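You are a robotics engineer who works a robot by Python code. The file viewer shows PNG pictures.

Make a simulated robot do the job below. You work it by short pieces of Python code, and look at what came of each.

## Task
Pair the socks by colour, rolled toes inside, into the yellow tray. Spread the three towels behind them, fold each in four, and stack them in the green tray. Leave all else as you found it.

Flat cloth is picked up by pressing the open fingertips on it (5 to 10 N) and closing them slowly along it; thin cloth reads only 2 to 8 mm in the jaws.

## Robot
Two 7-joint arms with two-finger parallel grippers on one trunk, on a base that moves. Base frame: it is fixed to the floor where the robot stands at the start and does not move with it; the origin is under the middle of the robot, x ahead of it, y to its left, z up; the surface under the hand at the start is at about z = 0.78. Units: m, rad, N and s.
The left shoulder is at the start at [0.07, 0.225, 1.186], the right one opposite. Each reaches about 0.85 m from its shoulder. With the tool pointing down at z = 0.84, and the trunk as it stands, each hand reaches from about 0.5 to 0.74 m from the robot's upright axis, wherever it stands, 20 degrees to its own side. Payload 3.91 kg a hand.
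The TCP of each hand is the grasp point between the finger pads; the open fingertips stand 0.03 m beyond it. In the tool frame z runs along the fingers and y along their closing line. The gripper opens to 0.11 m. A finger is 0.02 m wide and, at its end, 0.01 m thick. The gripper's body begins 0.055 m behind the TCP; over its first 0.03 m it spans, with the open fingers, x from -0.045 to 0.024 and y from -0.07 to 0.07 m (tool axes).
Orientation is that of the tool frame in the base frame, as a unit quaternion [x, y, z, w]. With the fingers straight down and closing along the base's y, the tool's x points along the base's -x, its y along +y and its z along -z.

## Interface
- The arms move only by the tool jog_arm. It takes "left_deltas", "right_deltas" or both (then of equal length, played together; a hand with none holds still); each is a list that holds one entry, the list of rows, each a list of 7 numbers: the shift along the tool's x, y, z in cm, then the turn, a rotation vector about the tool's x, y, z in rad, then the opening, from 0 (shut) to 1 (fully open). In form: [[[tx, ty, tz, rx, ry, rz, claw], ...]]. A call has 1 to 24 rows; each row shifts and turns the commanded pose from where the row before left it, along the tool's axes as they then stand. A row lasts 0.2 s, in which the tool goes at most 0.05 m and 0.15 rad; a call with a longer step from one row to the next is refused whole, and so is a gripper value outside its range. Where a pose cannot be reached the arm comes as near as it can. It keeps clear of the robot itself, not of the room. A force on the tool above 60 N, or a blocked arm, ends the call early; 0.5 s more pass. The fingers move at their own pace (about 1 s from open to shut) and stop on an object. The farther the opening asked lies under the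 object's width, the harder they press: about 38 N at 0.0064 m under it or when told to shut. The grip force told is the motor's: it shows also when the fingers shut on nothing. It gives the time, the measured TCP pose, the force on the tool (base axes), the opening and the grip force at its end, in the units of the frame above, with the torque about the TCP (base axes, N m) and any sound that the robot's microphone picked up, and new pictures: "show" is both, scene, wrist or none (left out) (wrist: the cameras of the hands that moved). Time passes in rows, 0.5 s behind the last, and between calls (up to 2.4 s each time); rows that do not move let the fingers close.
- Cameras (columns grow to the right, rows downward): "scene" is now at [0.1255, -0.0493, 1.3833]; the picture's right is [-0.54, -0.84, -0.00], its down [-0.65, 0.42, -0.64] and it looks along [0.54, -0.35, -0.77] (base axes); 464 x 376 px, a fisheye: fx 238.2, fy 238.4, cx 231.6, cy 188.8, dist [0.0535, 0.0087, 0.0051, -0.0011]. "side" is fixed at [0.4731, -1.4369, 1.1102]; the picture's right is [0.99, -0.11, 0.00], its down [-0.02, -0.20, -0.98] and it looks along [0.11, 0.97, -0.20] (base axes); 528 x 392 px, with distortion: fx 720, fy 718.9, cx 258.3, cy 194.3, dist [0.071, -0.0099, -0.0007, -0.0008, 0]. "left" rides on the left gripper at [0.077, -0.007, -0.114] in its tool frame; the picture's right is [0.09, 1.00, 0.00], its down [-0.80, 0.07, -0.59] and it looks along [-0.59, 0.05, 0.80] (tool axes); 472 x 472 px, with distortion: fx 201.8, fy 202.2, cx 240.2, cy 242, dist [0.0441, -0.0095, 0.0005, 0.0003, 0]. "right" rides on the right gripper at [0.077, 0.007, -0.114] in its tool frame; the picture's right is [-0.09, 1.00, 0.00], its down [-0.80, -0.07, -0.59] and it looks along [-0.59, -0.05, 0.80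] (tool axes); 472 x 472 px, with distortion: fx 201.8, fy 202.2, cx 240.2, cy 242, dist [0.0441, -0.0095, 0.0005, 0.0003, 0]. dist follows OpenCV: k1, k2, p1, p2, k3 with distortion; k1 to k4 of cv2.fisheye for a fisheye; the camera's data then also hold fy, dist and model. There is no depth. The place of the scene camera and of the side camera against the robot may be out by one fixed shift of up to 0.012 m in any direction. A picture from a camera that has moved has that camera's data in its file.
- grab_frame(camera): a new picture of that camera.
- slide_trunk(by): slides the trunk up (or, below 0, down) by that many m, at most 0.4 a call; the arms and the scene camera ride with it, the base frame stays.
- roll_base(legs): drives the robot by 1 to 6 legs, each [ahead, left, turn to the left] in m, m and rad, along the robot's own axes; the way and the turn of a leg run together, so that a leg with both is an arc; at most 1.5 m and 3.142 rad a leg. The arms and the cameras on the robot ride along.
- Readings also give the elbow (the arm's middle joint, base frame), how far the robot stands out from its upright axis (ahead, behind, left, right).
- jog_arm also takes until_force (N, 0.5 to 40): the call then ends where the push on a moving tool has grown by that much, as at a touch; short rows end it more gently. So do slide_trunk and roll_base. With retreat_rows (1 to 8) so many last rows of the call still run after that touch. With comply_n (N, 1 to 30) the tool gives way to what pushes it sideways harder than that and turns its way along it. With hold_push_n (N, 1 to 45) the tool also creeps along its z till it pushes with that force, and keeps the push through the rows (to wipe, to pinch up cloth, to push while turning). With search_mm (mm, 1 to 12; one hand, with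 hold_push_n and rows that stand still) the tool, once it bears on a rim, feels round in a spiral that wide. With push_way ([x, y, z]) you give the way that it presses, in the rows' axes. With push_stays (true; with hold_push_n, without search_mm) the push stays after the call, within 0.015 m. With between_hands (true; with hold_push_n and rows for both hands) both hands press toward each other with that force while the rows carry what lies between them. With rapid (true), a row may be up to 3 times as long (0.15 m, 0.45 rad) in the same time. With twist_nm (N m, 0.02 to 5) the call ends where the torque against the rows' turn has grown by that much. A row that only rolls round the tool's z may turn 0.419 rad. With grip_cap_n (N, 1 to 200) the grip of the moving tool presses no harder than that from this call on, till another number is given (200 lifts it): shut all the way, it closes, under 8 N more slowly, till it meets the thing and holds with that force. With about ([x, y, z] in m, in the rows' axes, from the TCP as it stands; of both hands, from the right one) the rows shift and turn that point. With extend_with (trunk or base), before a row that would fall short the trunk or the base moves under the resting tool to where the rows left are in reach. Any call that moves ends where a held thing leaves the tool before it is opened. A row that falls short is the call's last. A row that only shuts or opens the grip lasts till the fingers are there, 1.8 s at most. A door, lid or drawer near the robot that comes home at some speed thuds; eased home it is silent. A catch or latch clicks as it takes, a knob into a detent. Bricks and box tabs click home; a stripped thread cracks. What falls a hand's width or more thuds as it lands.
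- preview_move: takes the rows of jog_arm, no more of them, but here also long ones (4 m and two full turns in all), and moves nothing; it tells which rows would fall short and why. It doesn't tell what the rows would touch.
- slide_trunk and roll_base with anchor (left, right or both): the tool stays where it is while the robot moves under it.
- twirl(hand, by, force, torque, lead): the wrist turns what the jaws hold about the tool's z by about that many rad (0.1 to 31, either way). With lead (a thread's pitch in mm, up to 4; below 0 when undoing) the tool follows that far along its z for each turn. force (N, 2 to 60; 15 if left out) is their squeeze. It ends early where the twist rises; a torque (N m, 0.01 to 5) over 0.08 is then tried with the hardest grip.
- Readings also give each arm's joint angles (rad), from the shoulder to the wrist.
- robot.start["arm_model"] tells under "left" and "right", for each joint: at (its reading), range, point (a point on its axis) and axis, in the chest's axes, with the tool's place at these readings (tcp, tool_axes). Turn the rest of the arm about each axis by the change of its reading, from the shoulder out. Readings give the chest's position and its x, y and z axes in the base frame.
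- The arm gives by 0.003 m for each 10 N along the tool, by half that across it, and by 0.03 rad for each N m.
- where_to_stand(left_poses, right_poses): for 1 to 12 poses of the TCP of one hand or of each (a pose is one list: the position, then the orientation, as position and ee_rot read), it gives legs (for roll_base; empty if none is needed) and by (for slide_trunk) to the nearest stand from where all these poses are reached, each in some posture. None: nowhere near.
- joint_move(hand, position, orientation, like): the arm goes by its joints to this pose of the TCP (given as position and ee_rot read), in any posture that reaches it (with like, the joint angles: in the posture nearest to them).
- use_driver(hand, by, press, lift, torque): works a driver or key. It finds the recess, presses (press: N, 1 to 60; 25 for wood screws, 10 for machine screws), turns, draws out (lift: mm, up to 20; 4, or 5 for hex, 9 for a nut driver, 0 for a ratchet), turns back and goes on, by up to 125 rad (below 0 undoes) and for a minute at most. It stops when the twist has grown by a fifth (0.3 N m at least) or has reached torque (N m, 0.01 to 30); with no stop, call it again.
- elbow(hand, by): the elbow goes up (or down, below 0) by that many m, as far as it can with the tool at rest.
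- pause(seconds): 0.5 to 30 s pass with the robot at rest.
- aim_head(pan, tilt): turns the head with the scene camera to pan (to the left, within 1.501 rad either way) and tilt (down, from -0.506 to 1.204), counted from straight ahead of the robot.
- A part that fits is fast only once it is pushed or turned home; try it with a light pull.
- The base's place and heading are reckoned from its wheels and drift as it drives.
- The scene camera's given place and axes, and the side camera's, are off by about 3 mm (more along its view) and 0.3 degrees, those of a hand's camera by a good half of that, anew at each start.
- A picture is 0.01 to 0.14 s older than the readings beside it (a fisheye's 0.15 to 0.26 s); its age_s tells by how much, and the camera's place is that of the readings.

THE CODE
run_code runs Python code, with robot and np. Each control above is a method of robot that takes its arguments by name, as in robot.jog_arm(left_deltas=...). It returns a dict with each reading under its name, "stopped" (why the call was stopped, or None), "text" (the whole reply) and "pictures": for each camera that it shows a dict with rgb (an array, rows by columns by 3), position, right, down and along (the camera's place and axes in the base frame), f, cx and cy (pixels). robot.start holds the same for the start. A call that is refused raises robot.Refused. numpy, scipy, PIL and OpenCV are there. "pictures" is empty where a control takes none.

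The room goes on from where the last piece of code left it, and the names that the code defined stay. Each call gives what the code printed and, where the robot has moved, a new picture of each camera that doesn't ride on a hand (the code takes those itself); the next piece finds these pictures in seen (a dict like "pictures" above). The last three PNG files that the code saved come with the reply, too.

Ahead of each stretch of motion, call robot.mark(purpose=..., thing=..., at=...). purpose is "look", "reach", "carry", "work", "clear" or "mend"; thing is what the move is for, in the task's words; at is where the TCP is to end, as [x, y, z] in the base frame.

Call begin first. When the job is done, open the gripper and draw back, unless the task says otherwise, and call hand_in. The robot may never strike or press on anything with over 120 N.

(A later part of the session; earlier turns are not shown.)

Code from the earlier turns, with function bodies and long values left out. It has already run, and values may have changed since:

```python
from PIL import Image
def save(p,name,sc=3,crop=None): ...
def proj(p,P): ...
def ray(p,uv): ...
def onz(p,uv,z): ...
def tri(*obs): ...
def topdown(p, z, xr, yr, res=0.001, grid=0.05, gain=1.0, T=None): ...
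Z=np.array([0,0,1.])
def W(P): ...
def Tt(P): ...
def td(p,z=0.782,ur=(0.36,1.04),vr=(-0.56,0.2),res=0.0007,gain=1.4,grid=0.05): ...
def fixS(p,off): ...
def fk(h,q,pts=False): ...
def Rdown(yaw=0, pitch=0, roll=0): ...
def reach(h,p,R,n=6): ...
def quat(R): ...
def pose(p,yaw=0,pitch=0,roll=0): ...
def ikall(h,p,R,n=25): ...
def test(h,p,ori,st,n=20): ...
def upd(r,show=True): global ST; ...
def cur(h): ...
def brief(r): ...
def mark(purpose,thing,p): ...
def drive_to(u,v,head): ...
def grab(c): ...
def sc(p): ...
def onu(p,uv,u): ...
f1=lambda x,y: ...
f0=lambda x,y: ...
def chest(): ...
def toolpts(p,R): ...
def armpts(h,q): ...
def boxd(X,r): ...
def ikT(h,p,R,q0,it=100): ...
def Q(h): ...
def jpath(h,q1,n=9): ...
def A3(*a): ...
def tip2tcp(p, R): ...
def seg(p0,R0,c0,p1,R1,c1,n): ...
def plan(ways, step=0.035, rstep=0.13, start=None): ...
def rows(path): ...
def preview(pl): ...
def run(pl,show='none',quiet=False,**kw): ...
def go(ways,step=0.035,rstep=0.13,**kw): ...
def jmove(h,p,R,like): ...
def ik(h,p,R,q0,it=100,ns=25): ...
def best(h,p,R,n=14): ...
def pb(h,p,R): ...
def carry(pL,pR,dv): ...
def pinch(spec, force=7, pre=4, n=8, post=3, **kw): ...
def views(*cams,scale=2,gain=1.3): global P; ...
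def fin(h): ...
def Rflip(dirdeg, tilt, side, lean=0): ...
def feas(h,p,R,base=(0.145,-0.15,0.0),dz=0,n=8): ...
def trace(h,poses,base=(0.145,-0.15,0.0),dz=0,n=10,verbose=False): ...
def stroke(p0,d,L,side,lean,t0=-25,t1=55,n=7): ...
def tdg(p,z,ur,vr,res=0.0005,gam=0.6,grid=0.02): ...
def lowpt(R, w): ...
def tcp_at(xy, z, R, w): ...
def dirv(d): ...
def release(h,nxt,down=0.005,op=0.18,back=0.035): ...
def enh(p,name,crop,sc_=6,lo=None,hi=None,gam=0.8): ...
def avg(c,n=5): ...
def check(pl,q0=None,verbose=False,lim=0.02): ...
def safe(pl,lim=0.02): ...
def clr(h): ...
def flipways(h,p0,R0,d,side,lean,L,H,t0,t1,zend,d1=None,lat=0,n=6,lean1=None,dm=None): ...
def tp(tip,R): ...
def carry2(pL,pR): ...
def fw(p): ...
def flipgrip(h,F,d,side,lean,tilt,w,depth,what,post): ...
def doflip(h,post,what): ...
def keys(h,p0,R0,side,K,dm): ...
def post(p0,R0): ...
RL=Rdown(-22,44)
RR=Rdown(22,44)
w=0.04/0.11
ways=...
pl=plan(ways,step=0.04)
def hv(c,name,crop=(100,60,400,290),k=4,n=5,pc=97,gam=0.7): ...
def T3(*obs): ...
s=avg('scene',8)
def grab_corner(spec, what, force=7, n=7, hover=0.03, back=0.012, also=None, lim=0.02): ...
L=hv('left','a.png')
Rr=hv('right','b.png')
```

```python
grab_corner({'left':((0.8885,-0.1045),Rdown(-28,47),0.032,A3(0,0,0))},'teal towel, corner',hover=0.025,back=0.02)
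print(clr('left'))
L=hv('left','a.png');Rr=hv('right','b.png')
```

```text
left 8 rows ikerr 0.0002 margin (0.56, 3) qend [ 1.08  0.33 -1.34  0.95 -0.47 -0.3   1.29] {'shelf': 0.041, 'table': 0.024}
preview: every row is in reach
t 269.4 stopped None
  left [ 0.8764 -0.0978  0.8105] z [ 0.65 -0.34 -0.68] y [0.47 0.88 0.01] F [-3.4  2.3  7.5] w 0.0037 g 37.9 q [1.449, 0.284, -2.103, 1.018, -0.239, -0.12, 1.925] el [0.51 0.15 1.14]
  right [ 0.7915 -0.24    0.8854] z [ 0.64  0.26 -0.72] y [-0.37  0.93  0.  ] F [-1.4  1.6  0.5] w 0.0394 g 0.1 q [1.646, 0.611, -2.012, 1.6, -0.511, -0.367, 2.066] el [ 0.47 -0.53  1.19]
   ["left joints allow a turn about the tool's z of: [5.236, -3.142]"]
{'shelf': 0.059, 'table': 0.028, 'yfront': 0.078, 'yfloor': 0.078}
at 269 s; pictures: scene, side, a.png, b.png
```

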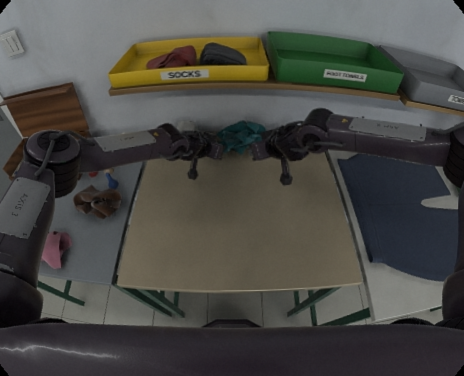

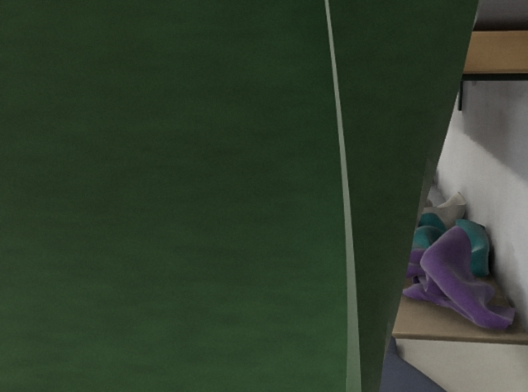

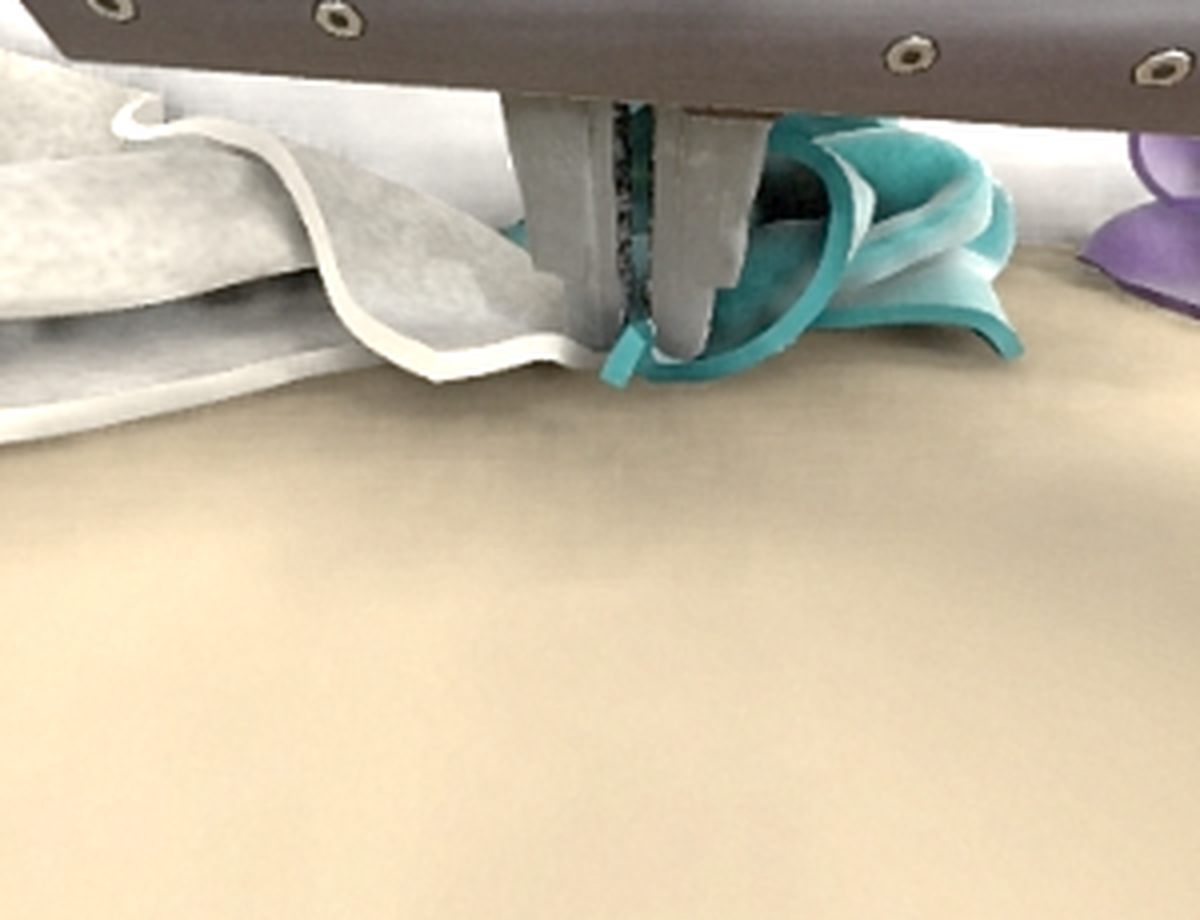

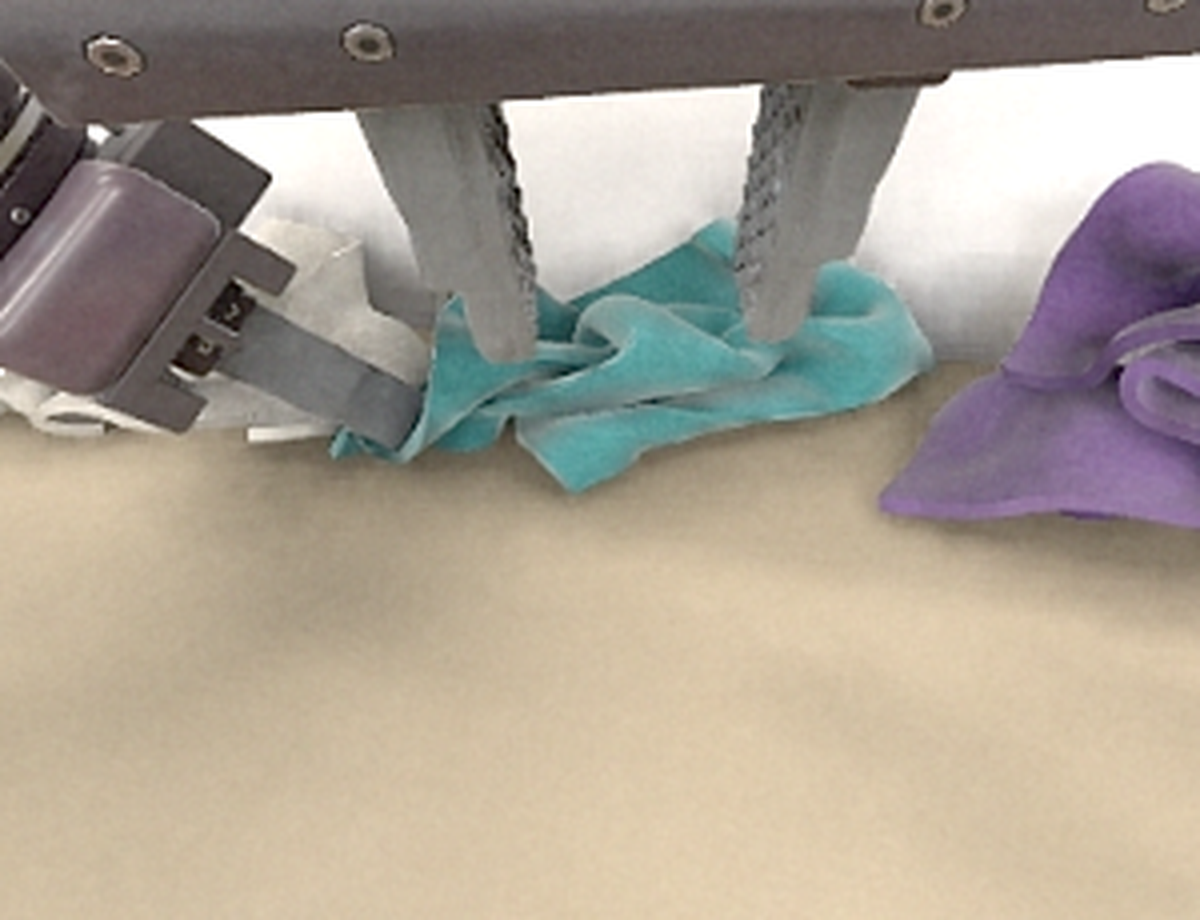

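```python
R=Rdown(-32,47)
ways=[{'left':(tp(A3(0.885,-0.105,0.81),R),R,None),'n':2},{'left':(tp(A3(0.835,-0.06,0.83),R),R,None),'n':4}]
pl=plan(ways,step=0.02);mark('work','teal towel, corner',ways[-1]['left'][0])
if safe(pl): run(pl)
L=hv('left','a.png');Rr=hv('right','b.png')
```

```text
left 6 rows ikerr 0.0001 margin (0.62, 3) qend [ 1.13  0.66 -1.42  1.39 -0.53 -0.3   1.42] {'shelf': 0.045, 'table': 0.033}
preview: every row is in reach
t 271.2 stopped None
  left [ 0.8155 -0.0487  0.8463] z [ 0.61 -0.39 -0.69] y [ 0.53  0.85 -0.  ] F [-0.5  0.8  0. ] w 0.0037 g 38.3 q [1.59, 0.583, -2.136, 1.442, -0.244, -0.173, 1.857] el [0.48 0.23 1.18]
  right [ 0.7923 -0.2396  0.8849] z [ 0.64  0.26 -0.72] y [-0.37  0.93  0.  ] F [-1.2  2.7  0. ] w 0.0394 g 0.1 q [1.642, 0.609, -2.014, 1.599, -0.506, -0.368, 2.065] el [ 0.47 -0.53  1.2 ]
   ["left joints allow a turn about the tool's z of: [5.061, -2.967]"]
at 271 s; pictures: scene, side, a.png, b.png
```

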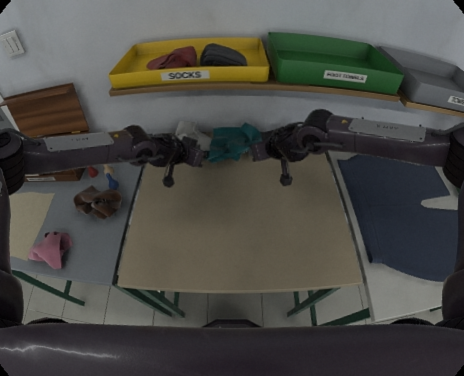

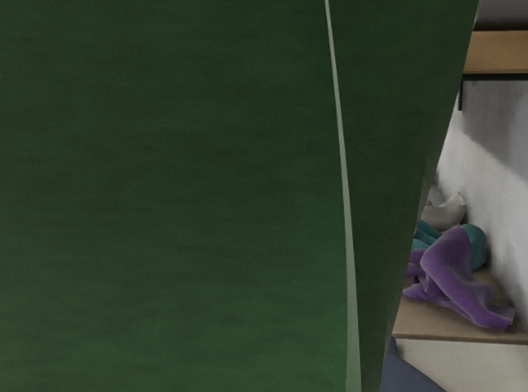

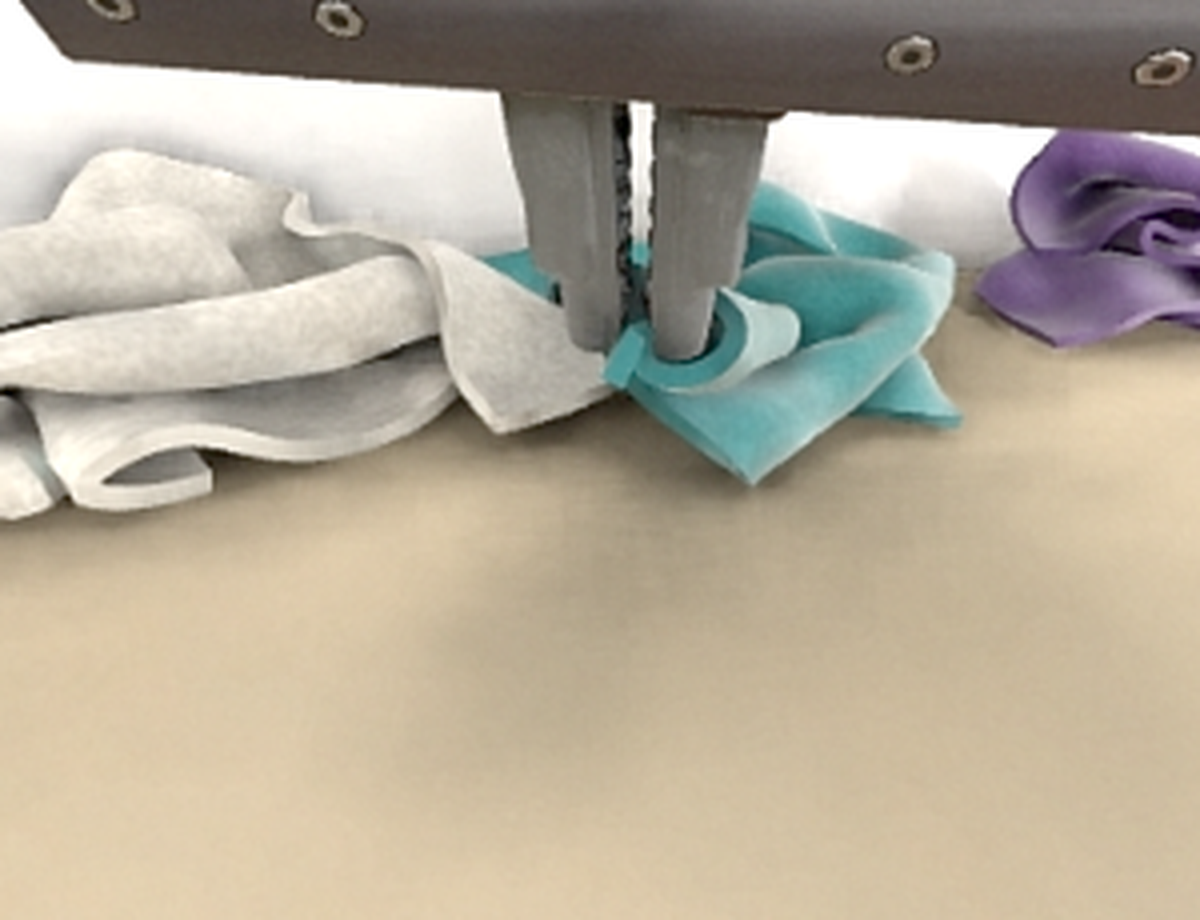

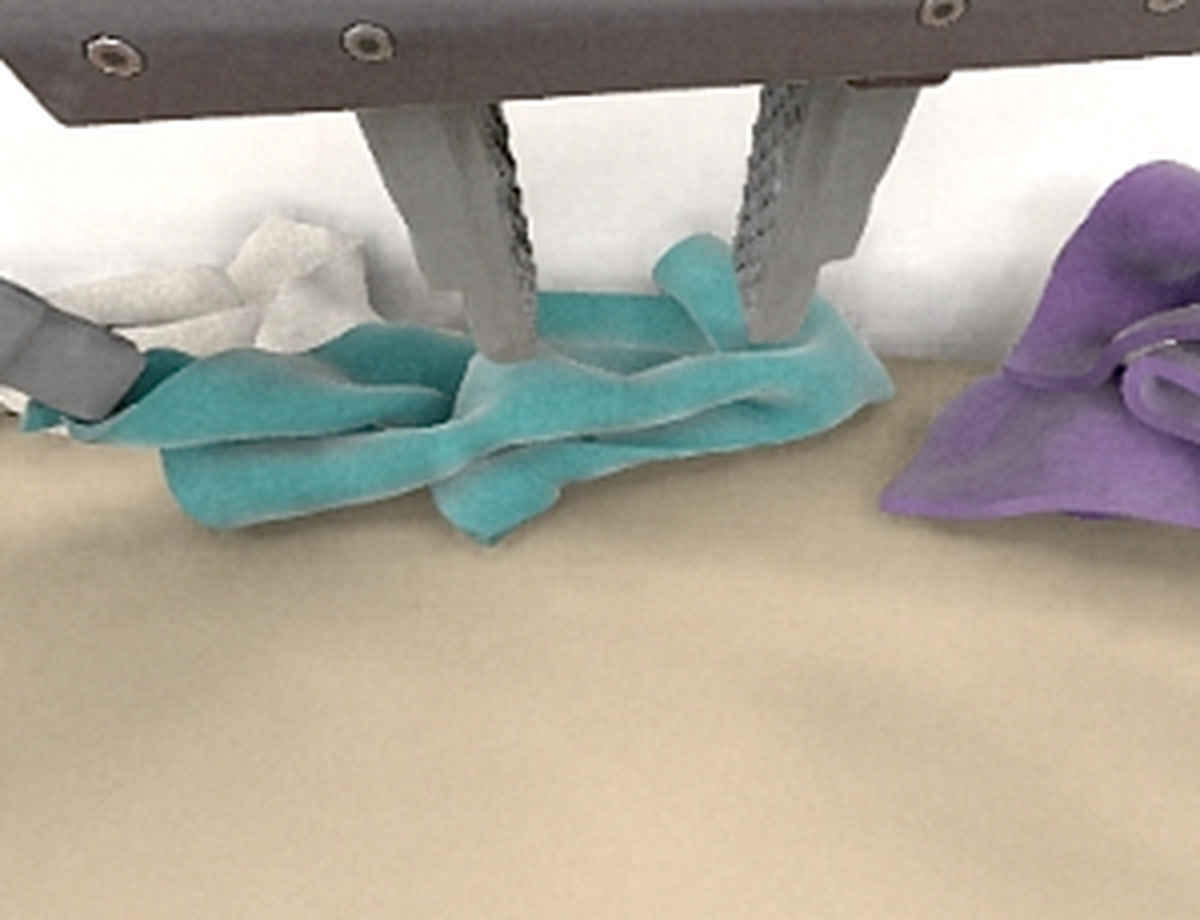

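```python
print('B',T3((L,(960,422)),(Rr,(490,543))))
print('fold',T3((L,(752,483)),(Rr,(215,522))))
s=avg('scene',8);enh(s,'a.png',(180,105,280,175),12,gam=0.7)
def handpts(p,R,w=0.04):
    B=[(x,y,z,0.0) for x in(-0.045,-0.01,0.024) for y in np.linspace(-0.07,0.07,9) for z in(-0.055,-0.07,-0.085,-0.11)]
    F=[(0,s*(w/2+0.008),z,0.012) for s in(-1,1) for z in(0.022,0,-0.02,-0.04)]
    O=[(0.077,0,-0.114,0.028),(0,0,-0.135,0.045),(0,0,-0.19,0.052),(0,0,-0.25,0.06)]
    L_=np.array(B+F+O);return p+L_[:,:3]@R.T,L_[:,3]
def hh(pl,Rl,pr,Rr_,wl=0.005,wr=0.04):
    X,r=handpts(pl,Rl,wl);Y,s_=handpts(pr,Rr_,wr)
    return round(float((np.linalg.norm(X[:,None]-Y[None],axis=2)-r[:,None]-s_[None]).min()),3)
for yaw in (10,20,30,40):
    R=Rdown(yaw,45);print(yaw,hh(*cur('left'),tcp_at((0.865,-0.17),0.783,R,0.034),R))
```

```text
B (array([ 0.8442, -0.1736,  0.7822]), array([0.0007, 0.0007]))
fold (array([ 0.8313, -0.0911,  0.7856]), array([0.0012, 0.0012]))
10 0.024
20 0.026
30 0.037
40 0.046
at 271 s; pictures: a.png
```

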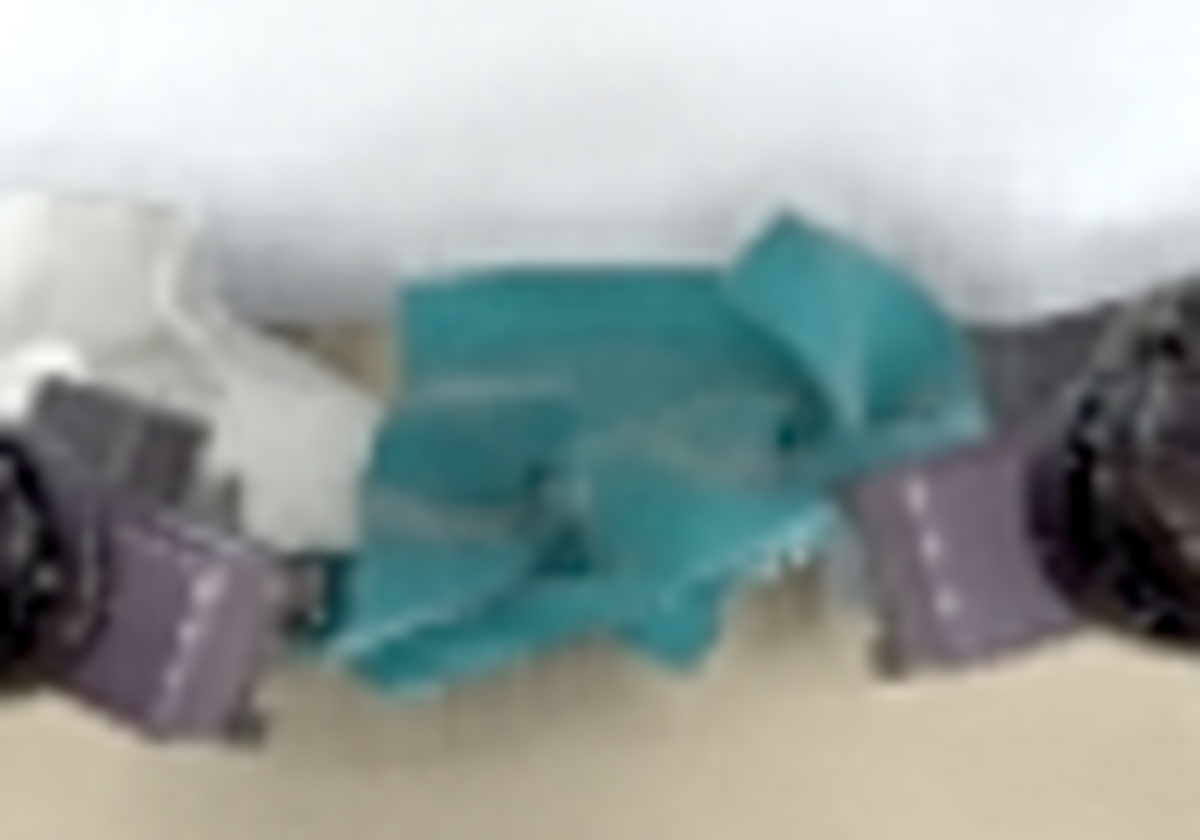

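```python
from PIL import ImageDraw
def overlay(p,name,crop,k,polys,flip=True,pc=90,gam=0.7):
    a=p['rgb'][crop[1]:crop[3],crop[0]:crop[2]]
    if flip: a=a[::-1,::-1]
    im=Image.fromarray((np.clip(a/np.percentile(a,pc),0,1)**gam*255).astype(np.uint8));im=im.resize((int(im.width*k),int(im.height*k)),Image.LANCZOS);d=ImageDraw.Draw(im)
    for P_,col in polys:
        uv=np.array(proj(p,np.array([W(x) for x in P_]))).reshape(-1,2)
        xy=[((crop[2]-0.5-a_)*k,(crop[3]-0.5-b_)*k) if flip else ((a_+0.5-crop[0])*k,(b_+0.5-crop[1])*k) for a_,b_ in uv]
        if len(xy)==1: d.ellipse([xy[0][0]-4,xy[0][1]-4,xy[0][0]+4,xy[0][1]+4],outline=col,width=2)
        else: d.line(xy+[xy[0]],fill=col,width=2)
    im.save(name)
def tips(g,R,w):
    return [([g+R@A3(x,s*y,0.03) for x,y in[(-.01,w/2),(.01,w/2),(.01,w/2+.01),(-.01,w/2+.01)]],'red') for s in(-1,1)]
R=Rdown(15,42);g=tcp_at((0.859,-0.175),0.783,R,0.03);T=tips(g,R,0.03)
overlay(Rr,'a.png',(220,130,340,220),10,T);overlay(L,'b.png',(140,150,240,230),12,T);overlay(s,'c.png',(195,125,265,175),16,T,flip=False)
```

```text
at 271 s; pictures: a.png, b.png, c.png
```

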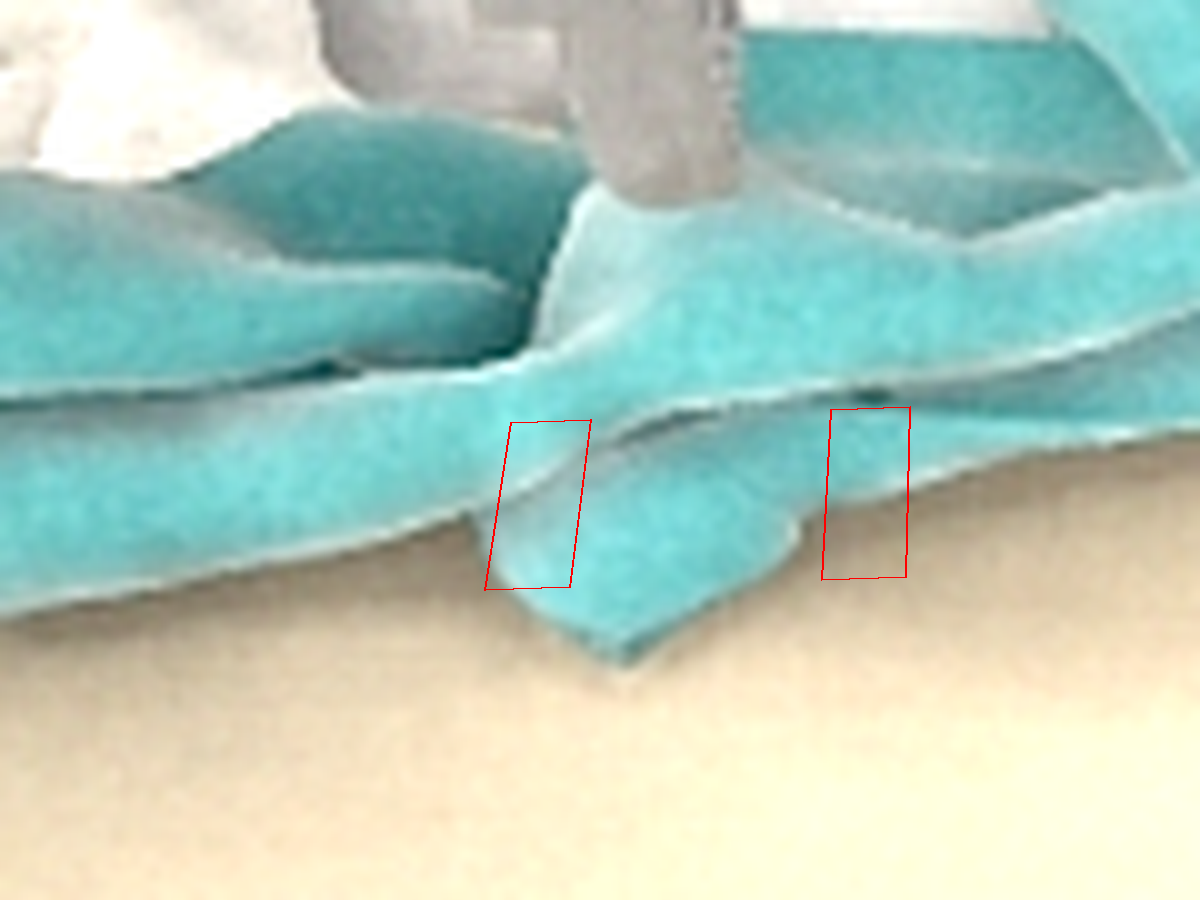

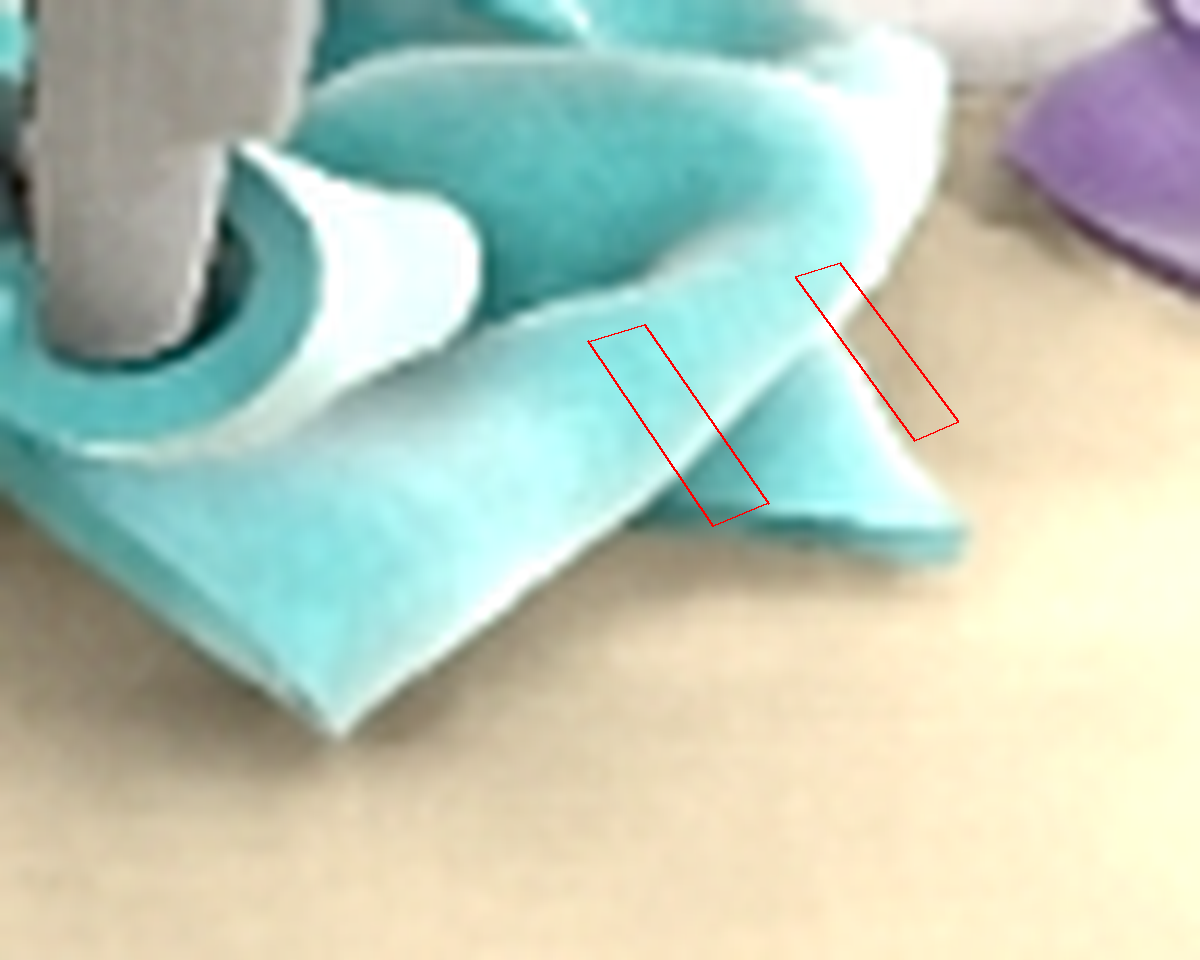

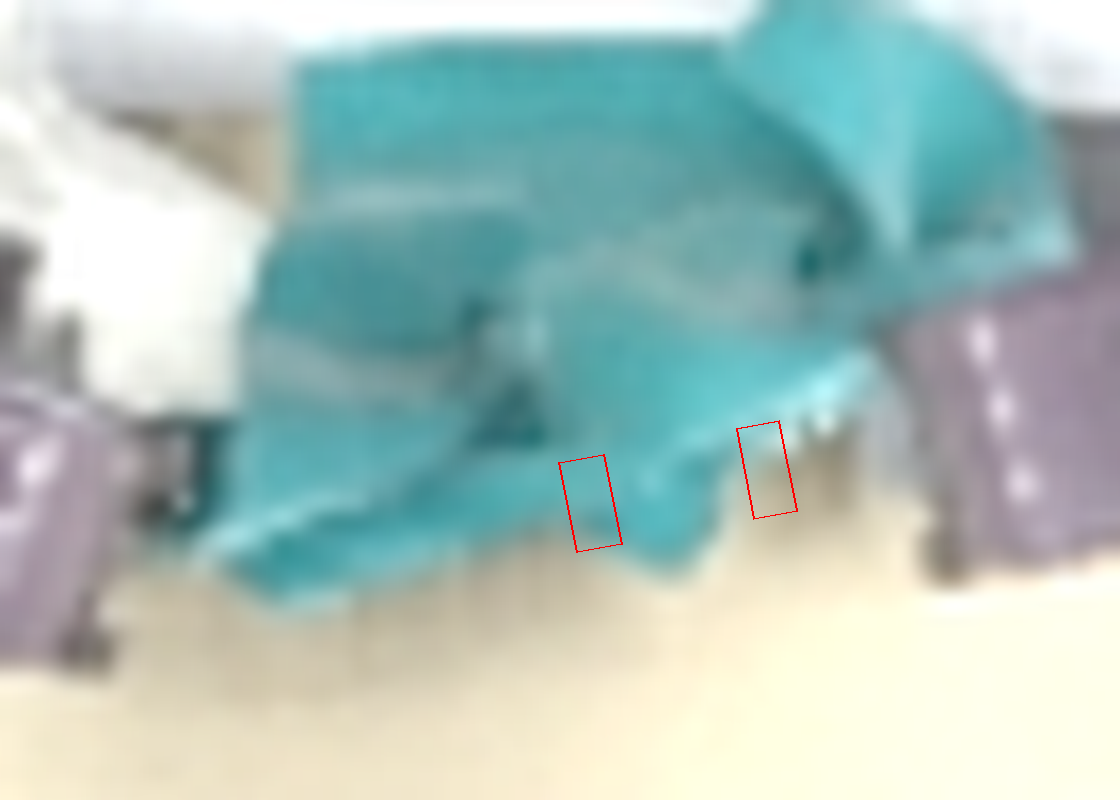

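```python
def TP(h,tip,R,c=None): return {h:(tp(A3(*tip),R),R,c)}
for yaw,pit,roll in [(-25,40,0),(-25,35,-15),(-10,45,-20),(-40,45,0),(-20,55,-20)]:
    R=Rdown(yaw,pit,roll);p=tp(A3(0.62,-0.03,1.21),R);q,e=ikT('left',p,R,Q('left'));print(yaw,pit,roll,round(e,4),q.round(2),R[:,2].round(2))
R1=Rdown(-25,45,-5);R2=Rdown(-15,45,-20);RR=Rdown(60,62)
ways=[{**TP('left',(0.74,-0.04,0.88),R1),**TP('right',(0.73,-0.31,0.91),Rdown(35,50))},
      {**TP('left',(0.65,-0.03,1.0),Rdown(-20,45,-12)),**TP('right',(0.64,-0.34,0.96),Rdown(55,58))},
      {**TP('left',(0.62,-0.03,1.22),R2),**TP('right',(0.60,-0.33,1.0),Rdown(72,65))}]
pl=plan(ways,step=0.03);print(safe(pl))
```

```text
-25 40 0 0.0 [ 2.61  0.88 -1.81  2.13 -1.23  0.33  2.52] [ 0.58 -0.27 -0.77]
-25 35 -15 0.0 [ 2.48  0.98 -1.77  2.   -1.17  0.54  2.34] [ 0.39 -0.47 -0.79]
-10 45 -20 0.0 [ 2.34  1.11 -1.57  2.2  -1.17  0.25  2.59] [ 0.59 -0.45 -0.66]
-40 45 0 0.0 [ 2.41  1.07 -1.65  2.15 -1.16  0.33  2.21] [ 0.54 -0.45 -0.71]
-20 55 -20 0.0 [ 2.02  1.27 -1.31  2.28 -1.04  0.19  2.32] [ 0.61 -0.58 -0.54]
left 18 rows ikerr 0.0001 margin (0.22, 4) qend [ 2.3   1.12 -1.52  2.15 -1.16  0.32  2.48] {}
right 18 rows ikerr 0.0002 margin (0.38, 4) qend [ 0.74  1.6  -0.94  2.09 -0.44  0.64  1.11] {}
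preview: every row is in reach
True
at 271 s; pictures: scene, side
```

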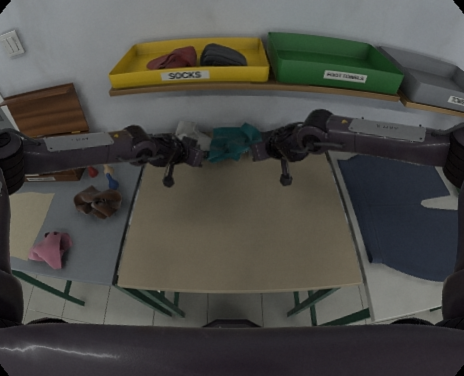

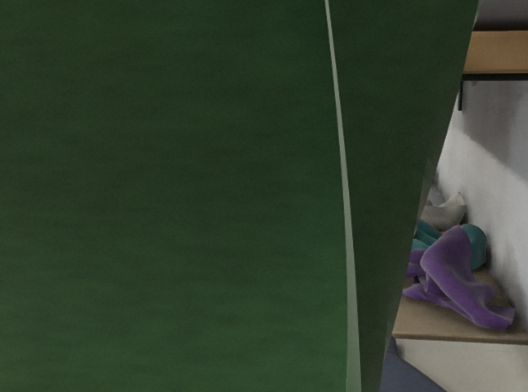

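```python
mark('work','teal towel, spread',ways[-1]['left'][0]);run(pl)
views('scene','right','left')
```

```text
t 276.0 stopped None
  left [ 0.6031 -0.0137  1.24  ] z [ 0.55 -0.5  -0.66] y [ 0.48  0.84 -0.24] F [-1.8  2.8 -0.1] w 0.0037 g 38.3 q [2.48, 1.134, -1.707, 2.166, -1.091, 0.354, 2.489] el [0.31 0.34 1.3 ]
  right [ 0.5897 -0.3539  1.0136] z [ 0.28  0.86 -0.43] y [-0.95  0.31 -0.  ] F [ 0.8  1.7 -0.2] w 0.0394 g 0.1 q [1.868, 1.6, -2.023, 2.114, -0.492, 0.611, 1.101] el [ 0.23 -0.67  1.18]
   ["left joints allow a turn about the tool's z of: [5.585, -0.524]", "right joints allow a turn about the tool's z of: [1.745, -4.014]"]
at 277 s; pictures: scene, side, a.png, b.png, c.png
```

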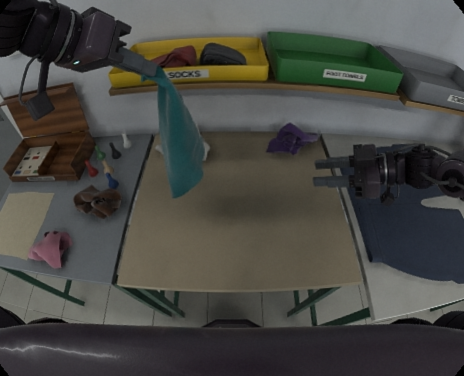

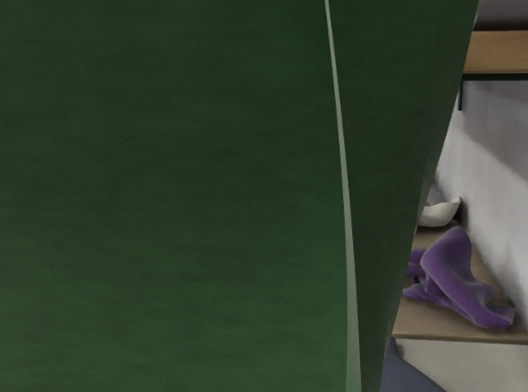

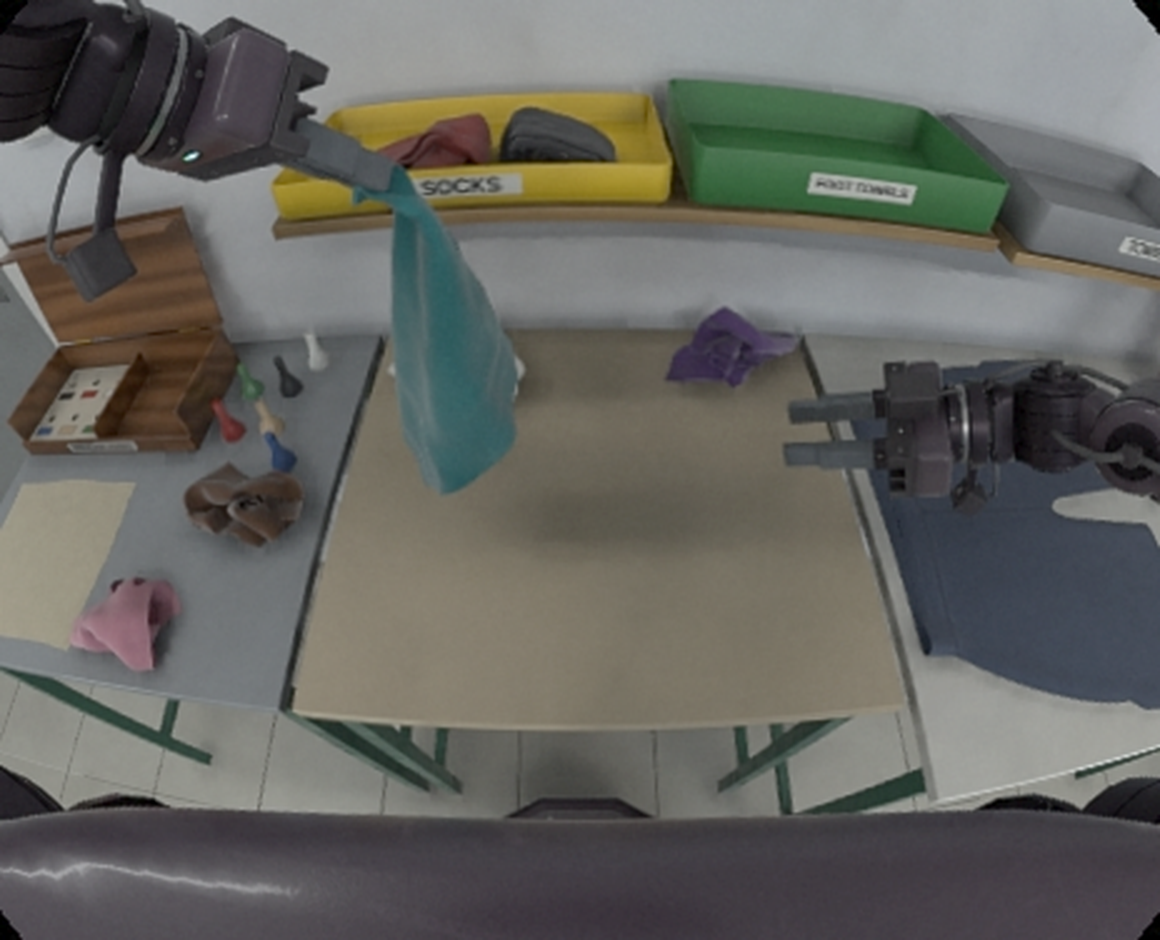

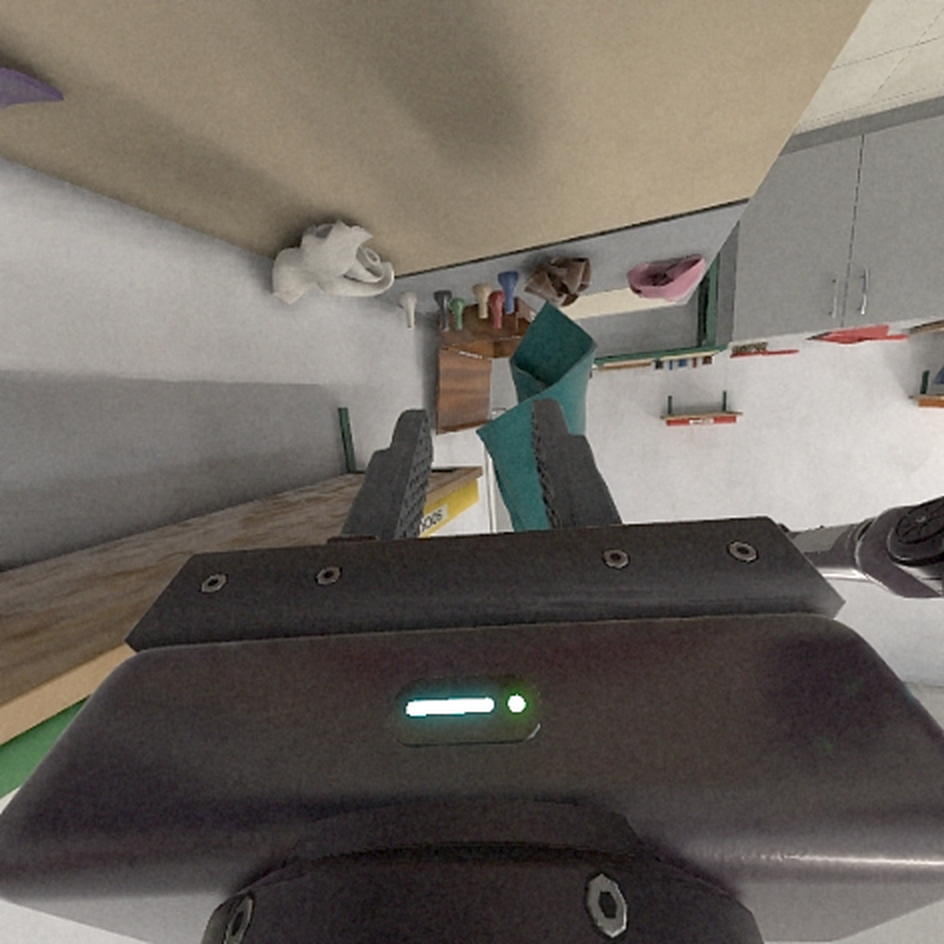

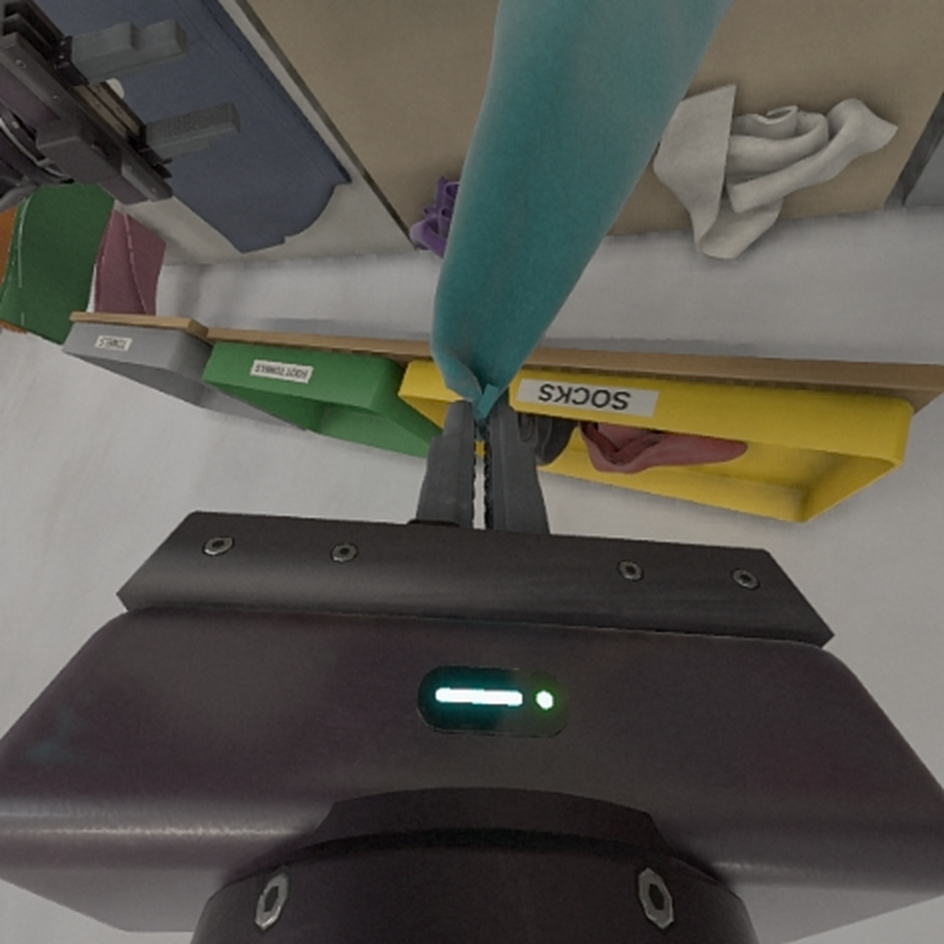

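```python
s=avg('scene',8);enh(s,'a.png',(130,55,240,210),7,gam=0.7)
Rr=hv('right','b.png',(200,130,330,280),7,8,pc=90)
print('A',fin('left'))
```

```text
A [ 0.61969461 -0.02874316  1.22011799]
at 279 s; pictures: a.png, b.png
```

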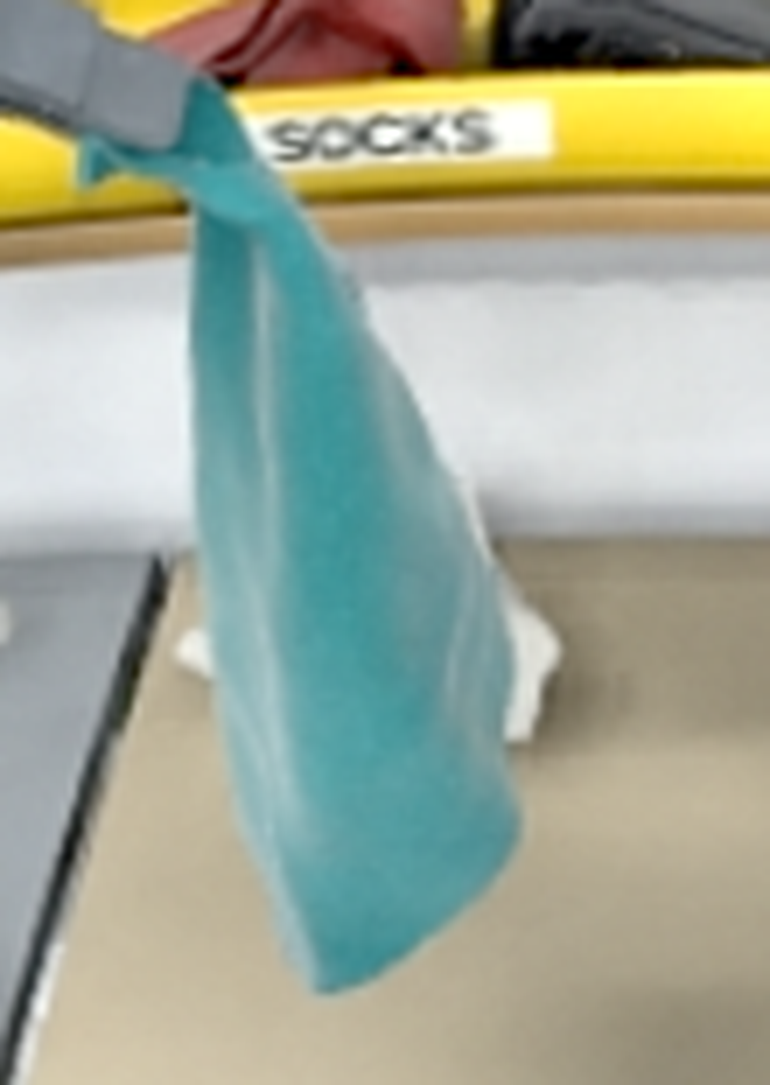

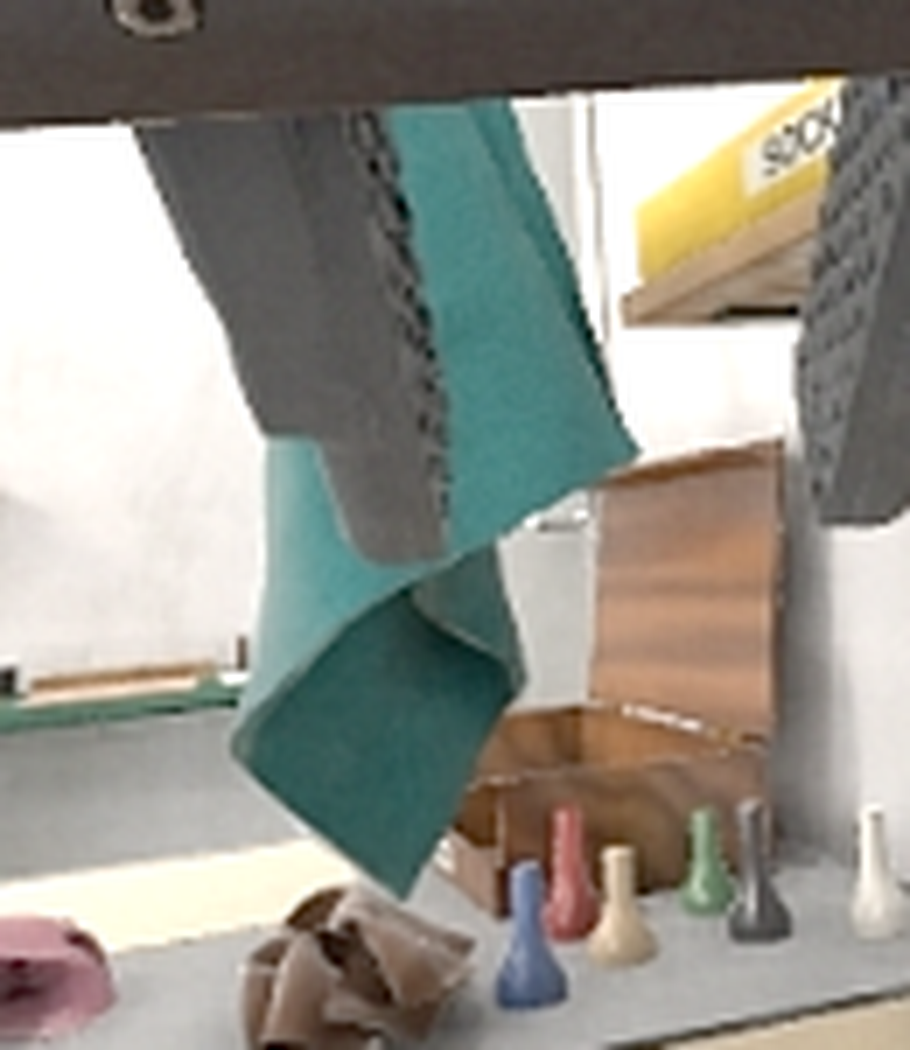

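```python
s['px']=lambda x,y:(130+x/7-0.5,55+y/7-0.5)
def onv(p,xy,v):
    D=Tt(ray(p,p['px'](*xy)))[0];o=Tt(p['position']);return o+D*(v-o[1])/D[1]
print('D',T3((s,(320,992)),(Rr,(405,897))))
print('knee',T3((s,(522,820)),(Rr,(400,590))),T3((s,(330,992)),(Rr,(232,745))))
A=fin('left');pts=[]
for v in np.arange(-0.12,0.03,0.02):
    X=onv(Rr,(638,455),v);print(X.round(3),np.linalg.norm(X-A).round(3));pts.append(([X],'red'))
for v in np.arange(-0.12,0.03,0.02):
    X=onv(Rr,(405,897),v);print('D',X.round(3),np.linalg.norm(X-A).round(3));pts.append(([X],'yellow'))
overlay(s,'a.png',(130,55,240,210),7,pts,flip=False,pc=99)
```

```text
D (array([ 0.6276, -0.009 ,  0.8871]), array([0.0075, 0.0075]))
knee (array([ 0.6175, -0.0939,  0.9848]), array([0.0018, 0.0018])) (array([ 0.5795, -0.0299,  0.9442]), array([0.0013, 0.0013]))
[ 0.68  -0.12   1.017] 0.231
[ 0.688 -0.1    1.018] 0.225
[ 0.696 -0.08   1.019] 0.221
[ 0.703 -0.06   1.021] 0.219
[ 0.711 -0.04   1.022] 0.219
[ 0.719 -0.02   1.023] 0.221
[0.727 0.    1.024] 0.225
[0.734 0.02  1.026] 0.231
D [ 0.612 -0.12   0.915] 0.318
D [ 0.616 -0.1    0.911] 0.317
D [ 0.62  -0.08   0.907] 0.318
D [ 0.624 -0.06   0.902] 0.319
D [ 0.628 -0.04   0.898] 0.322
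D [ 0.632 -0.02   0.894] 0.327
D [0.636 0.    0.889] 0.332
D [0.64  0.02  0.885] 0.339
at 279 s; pictures: a.png
```

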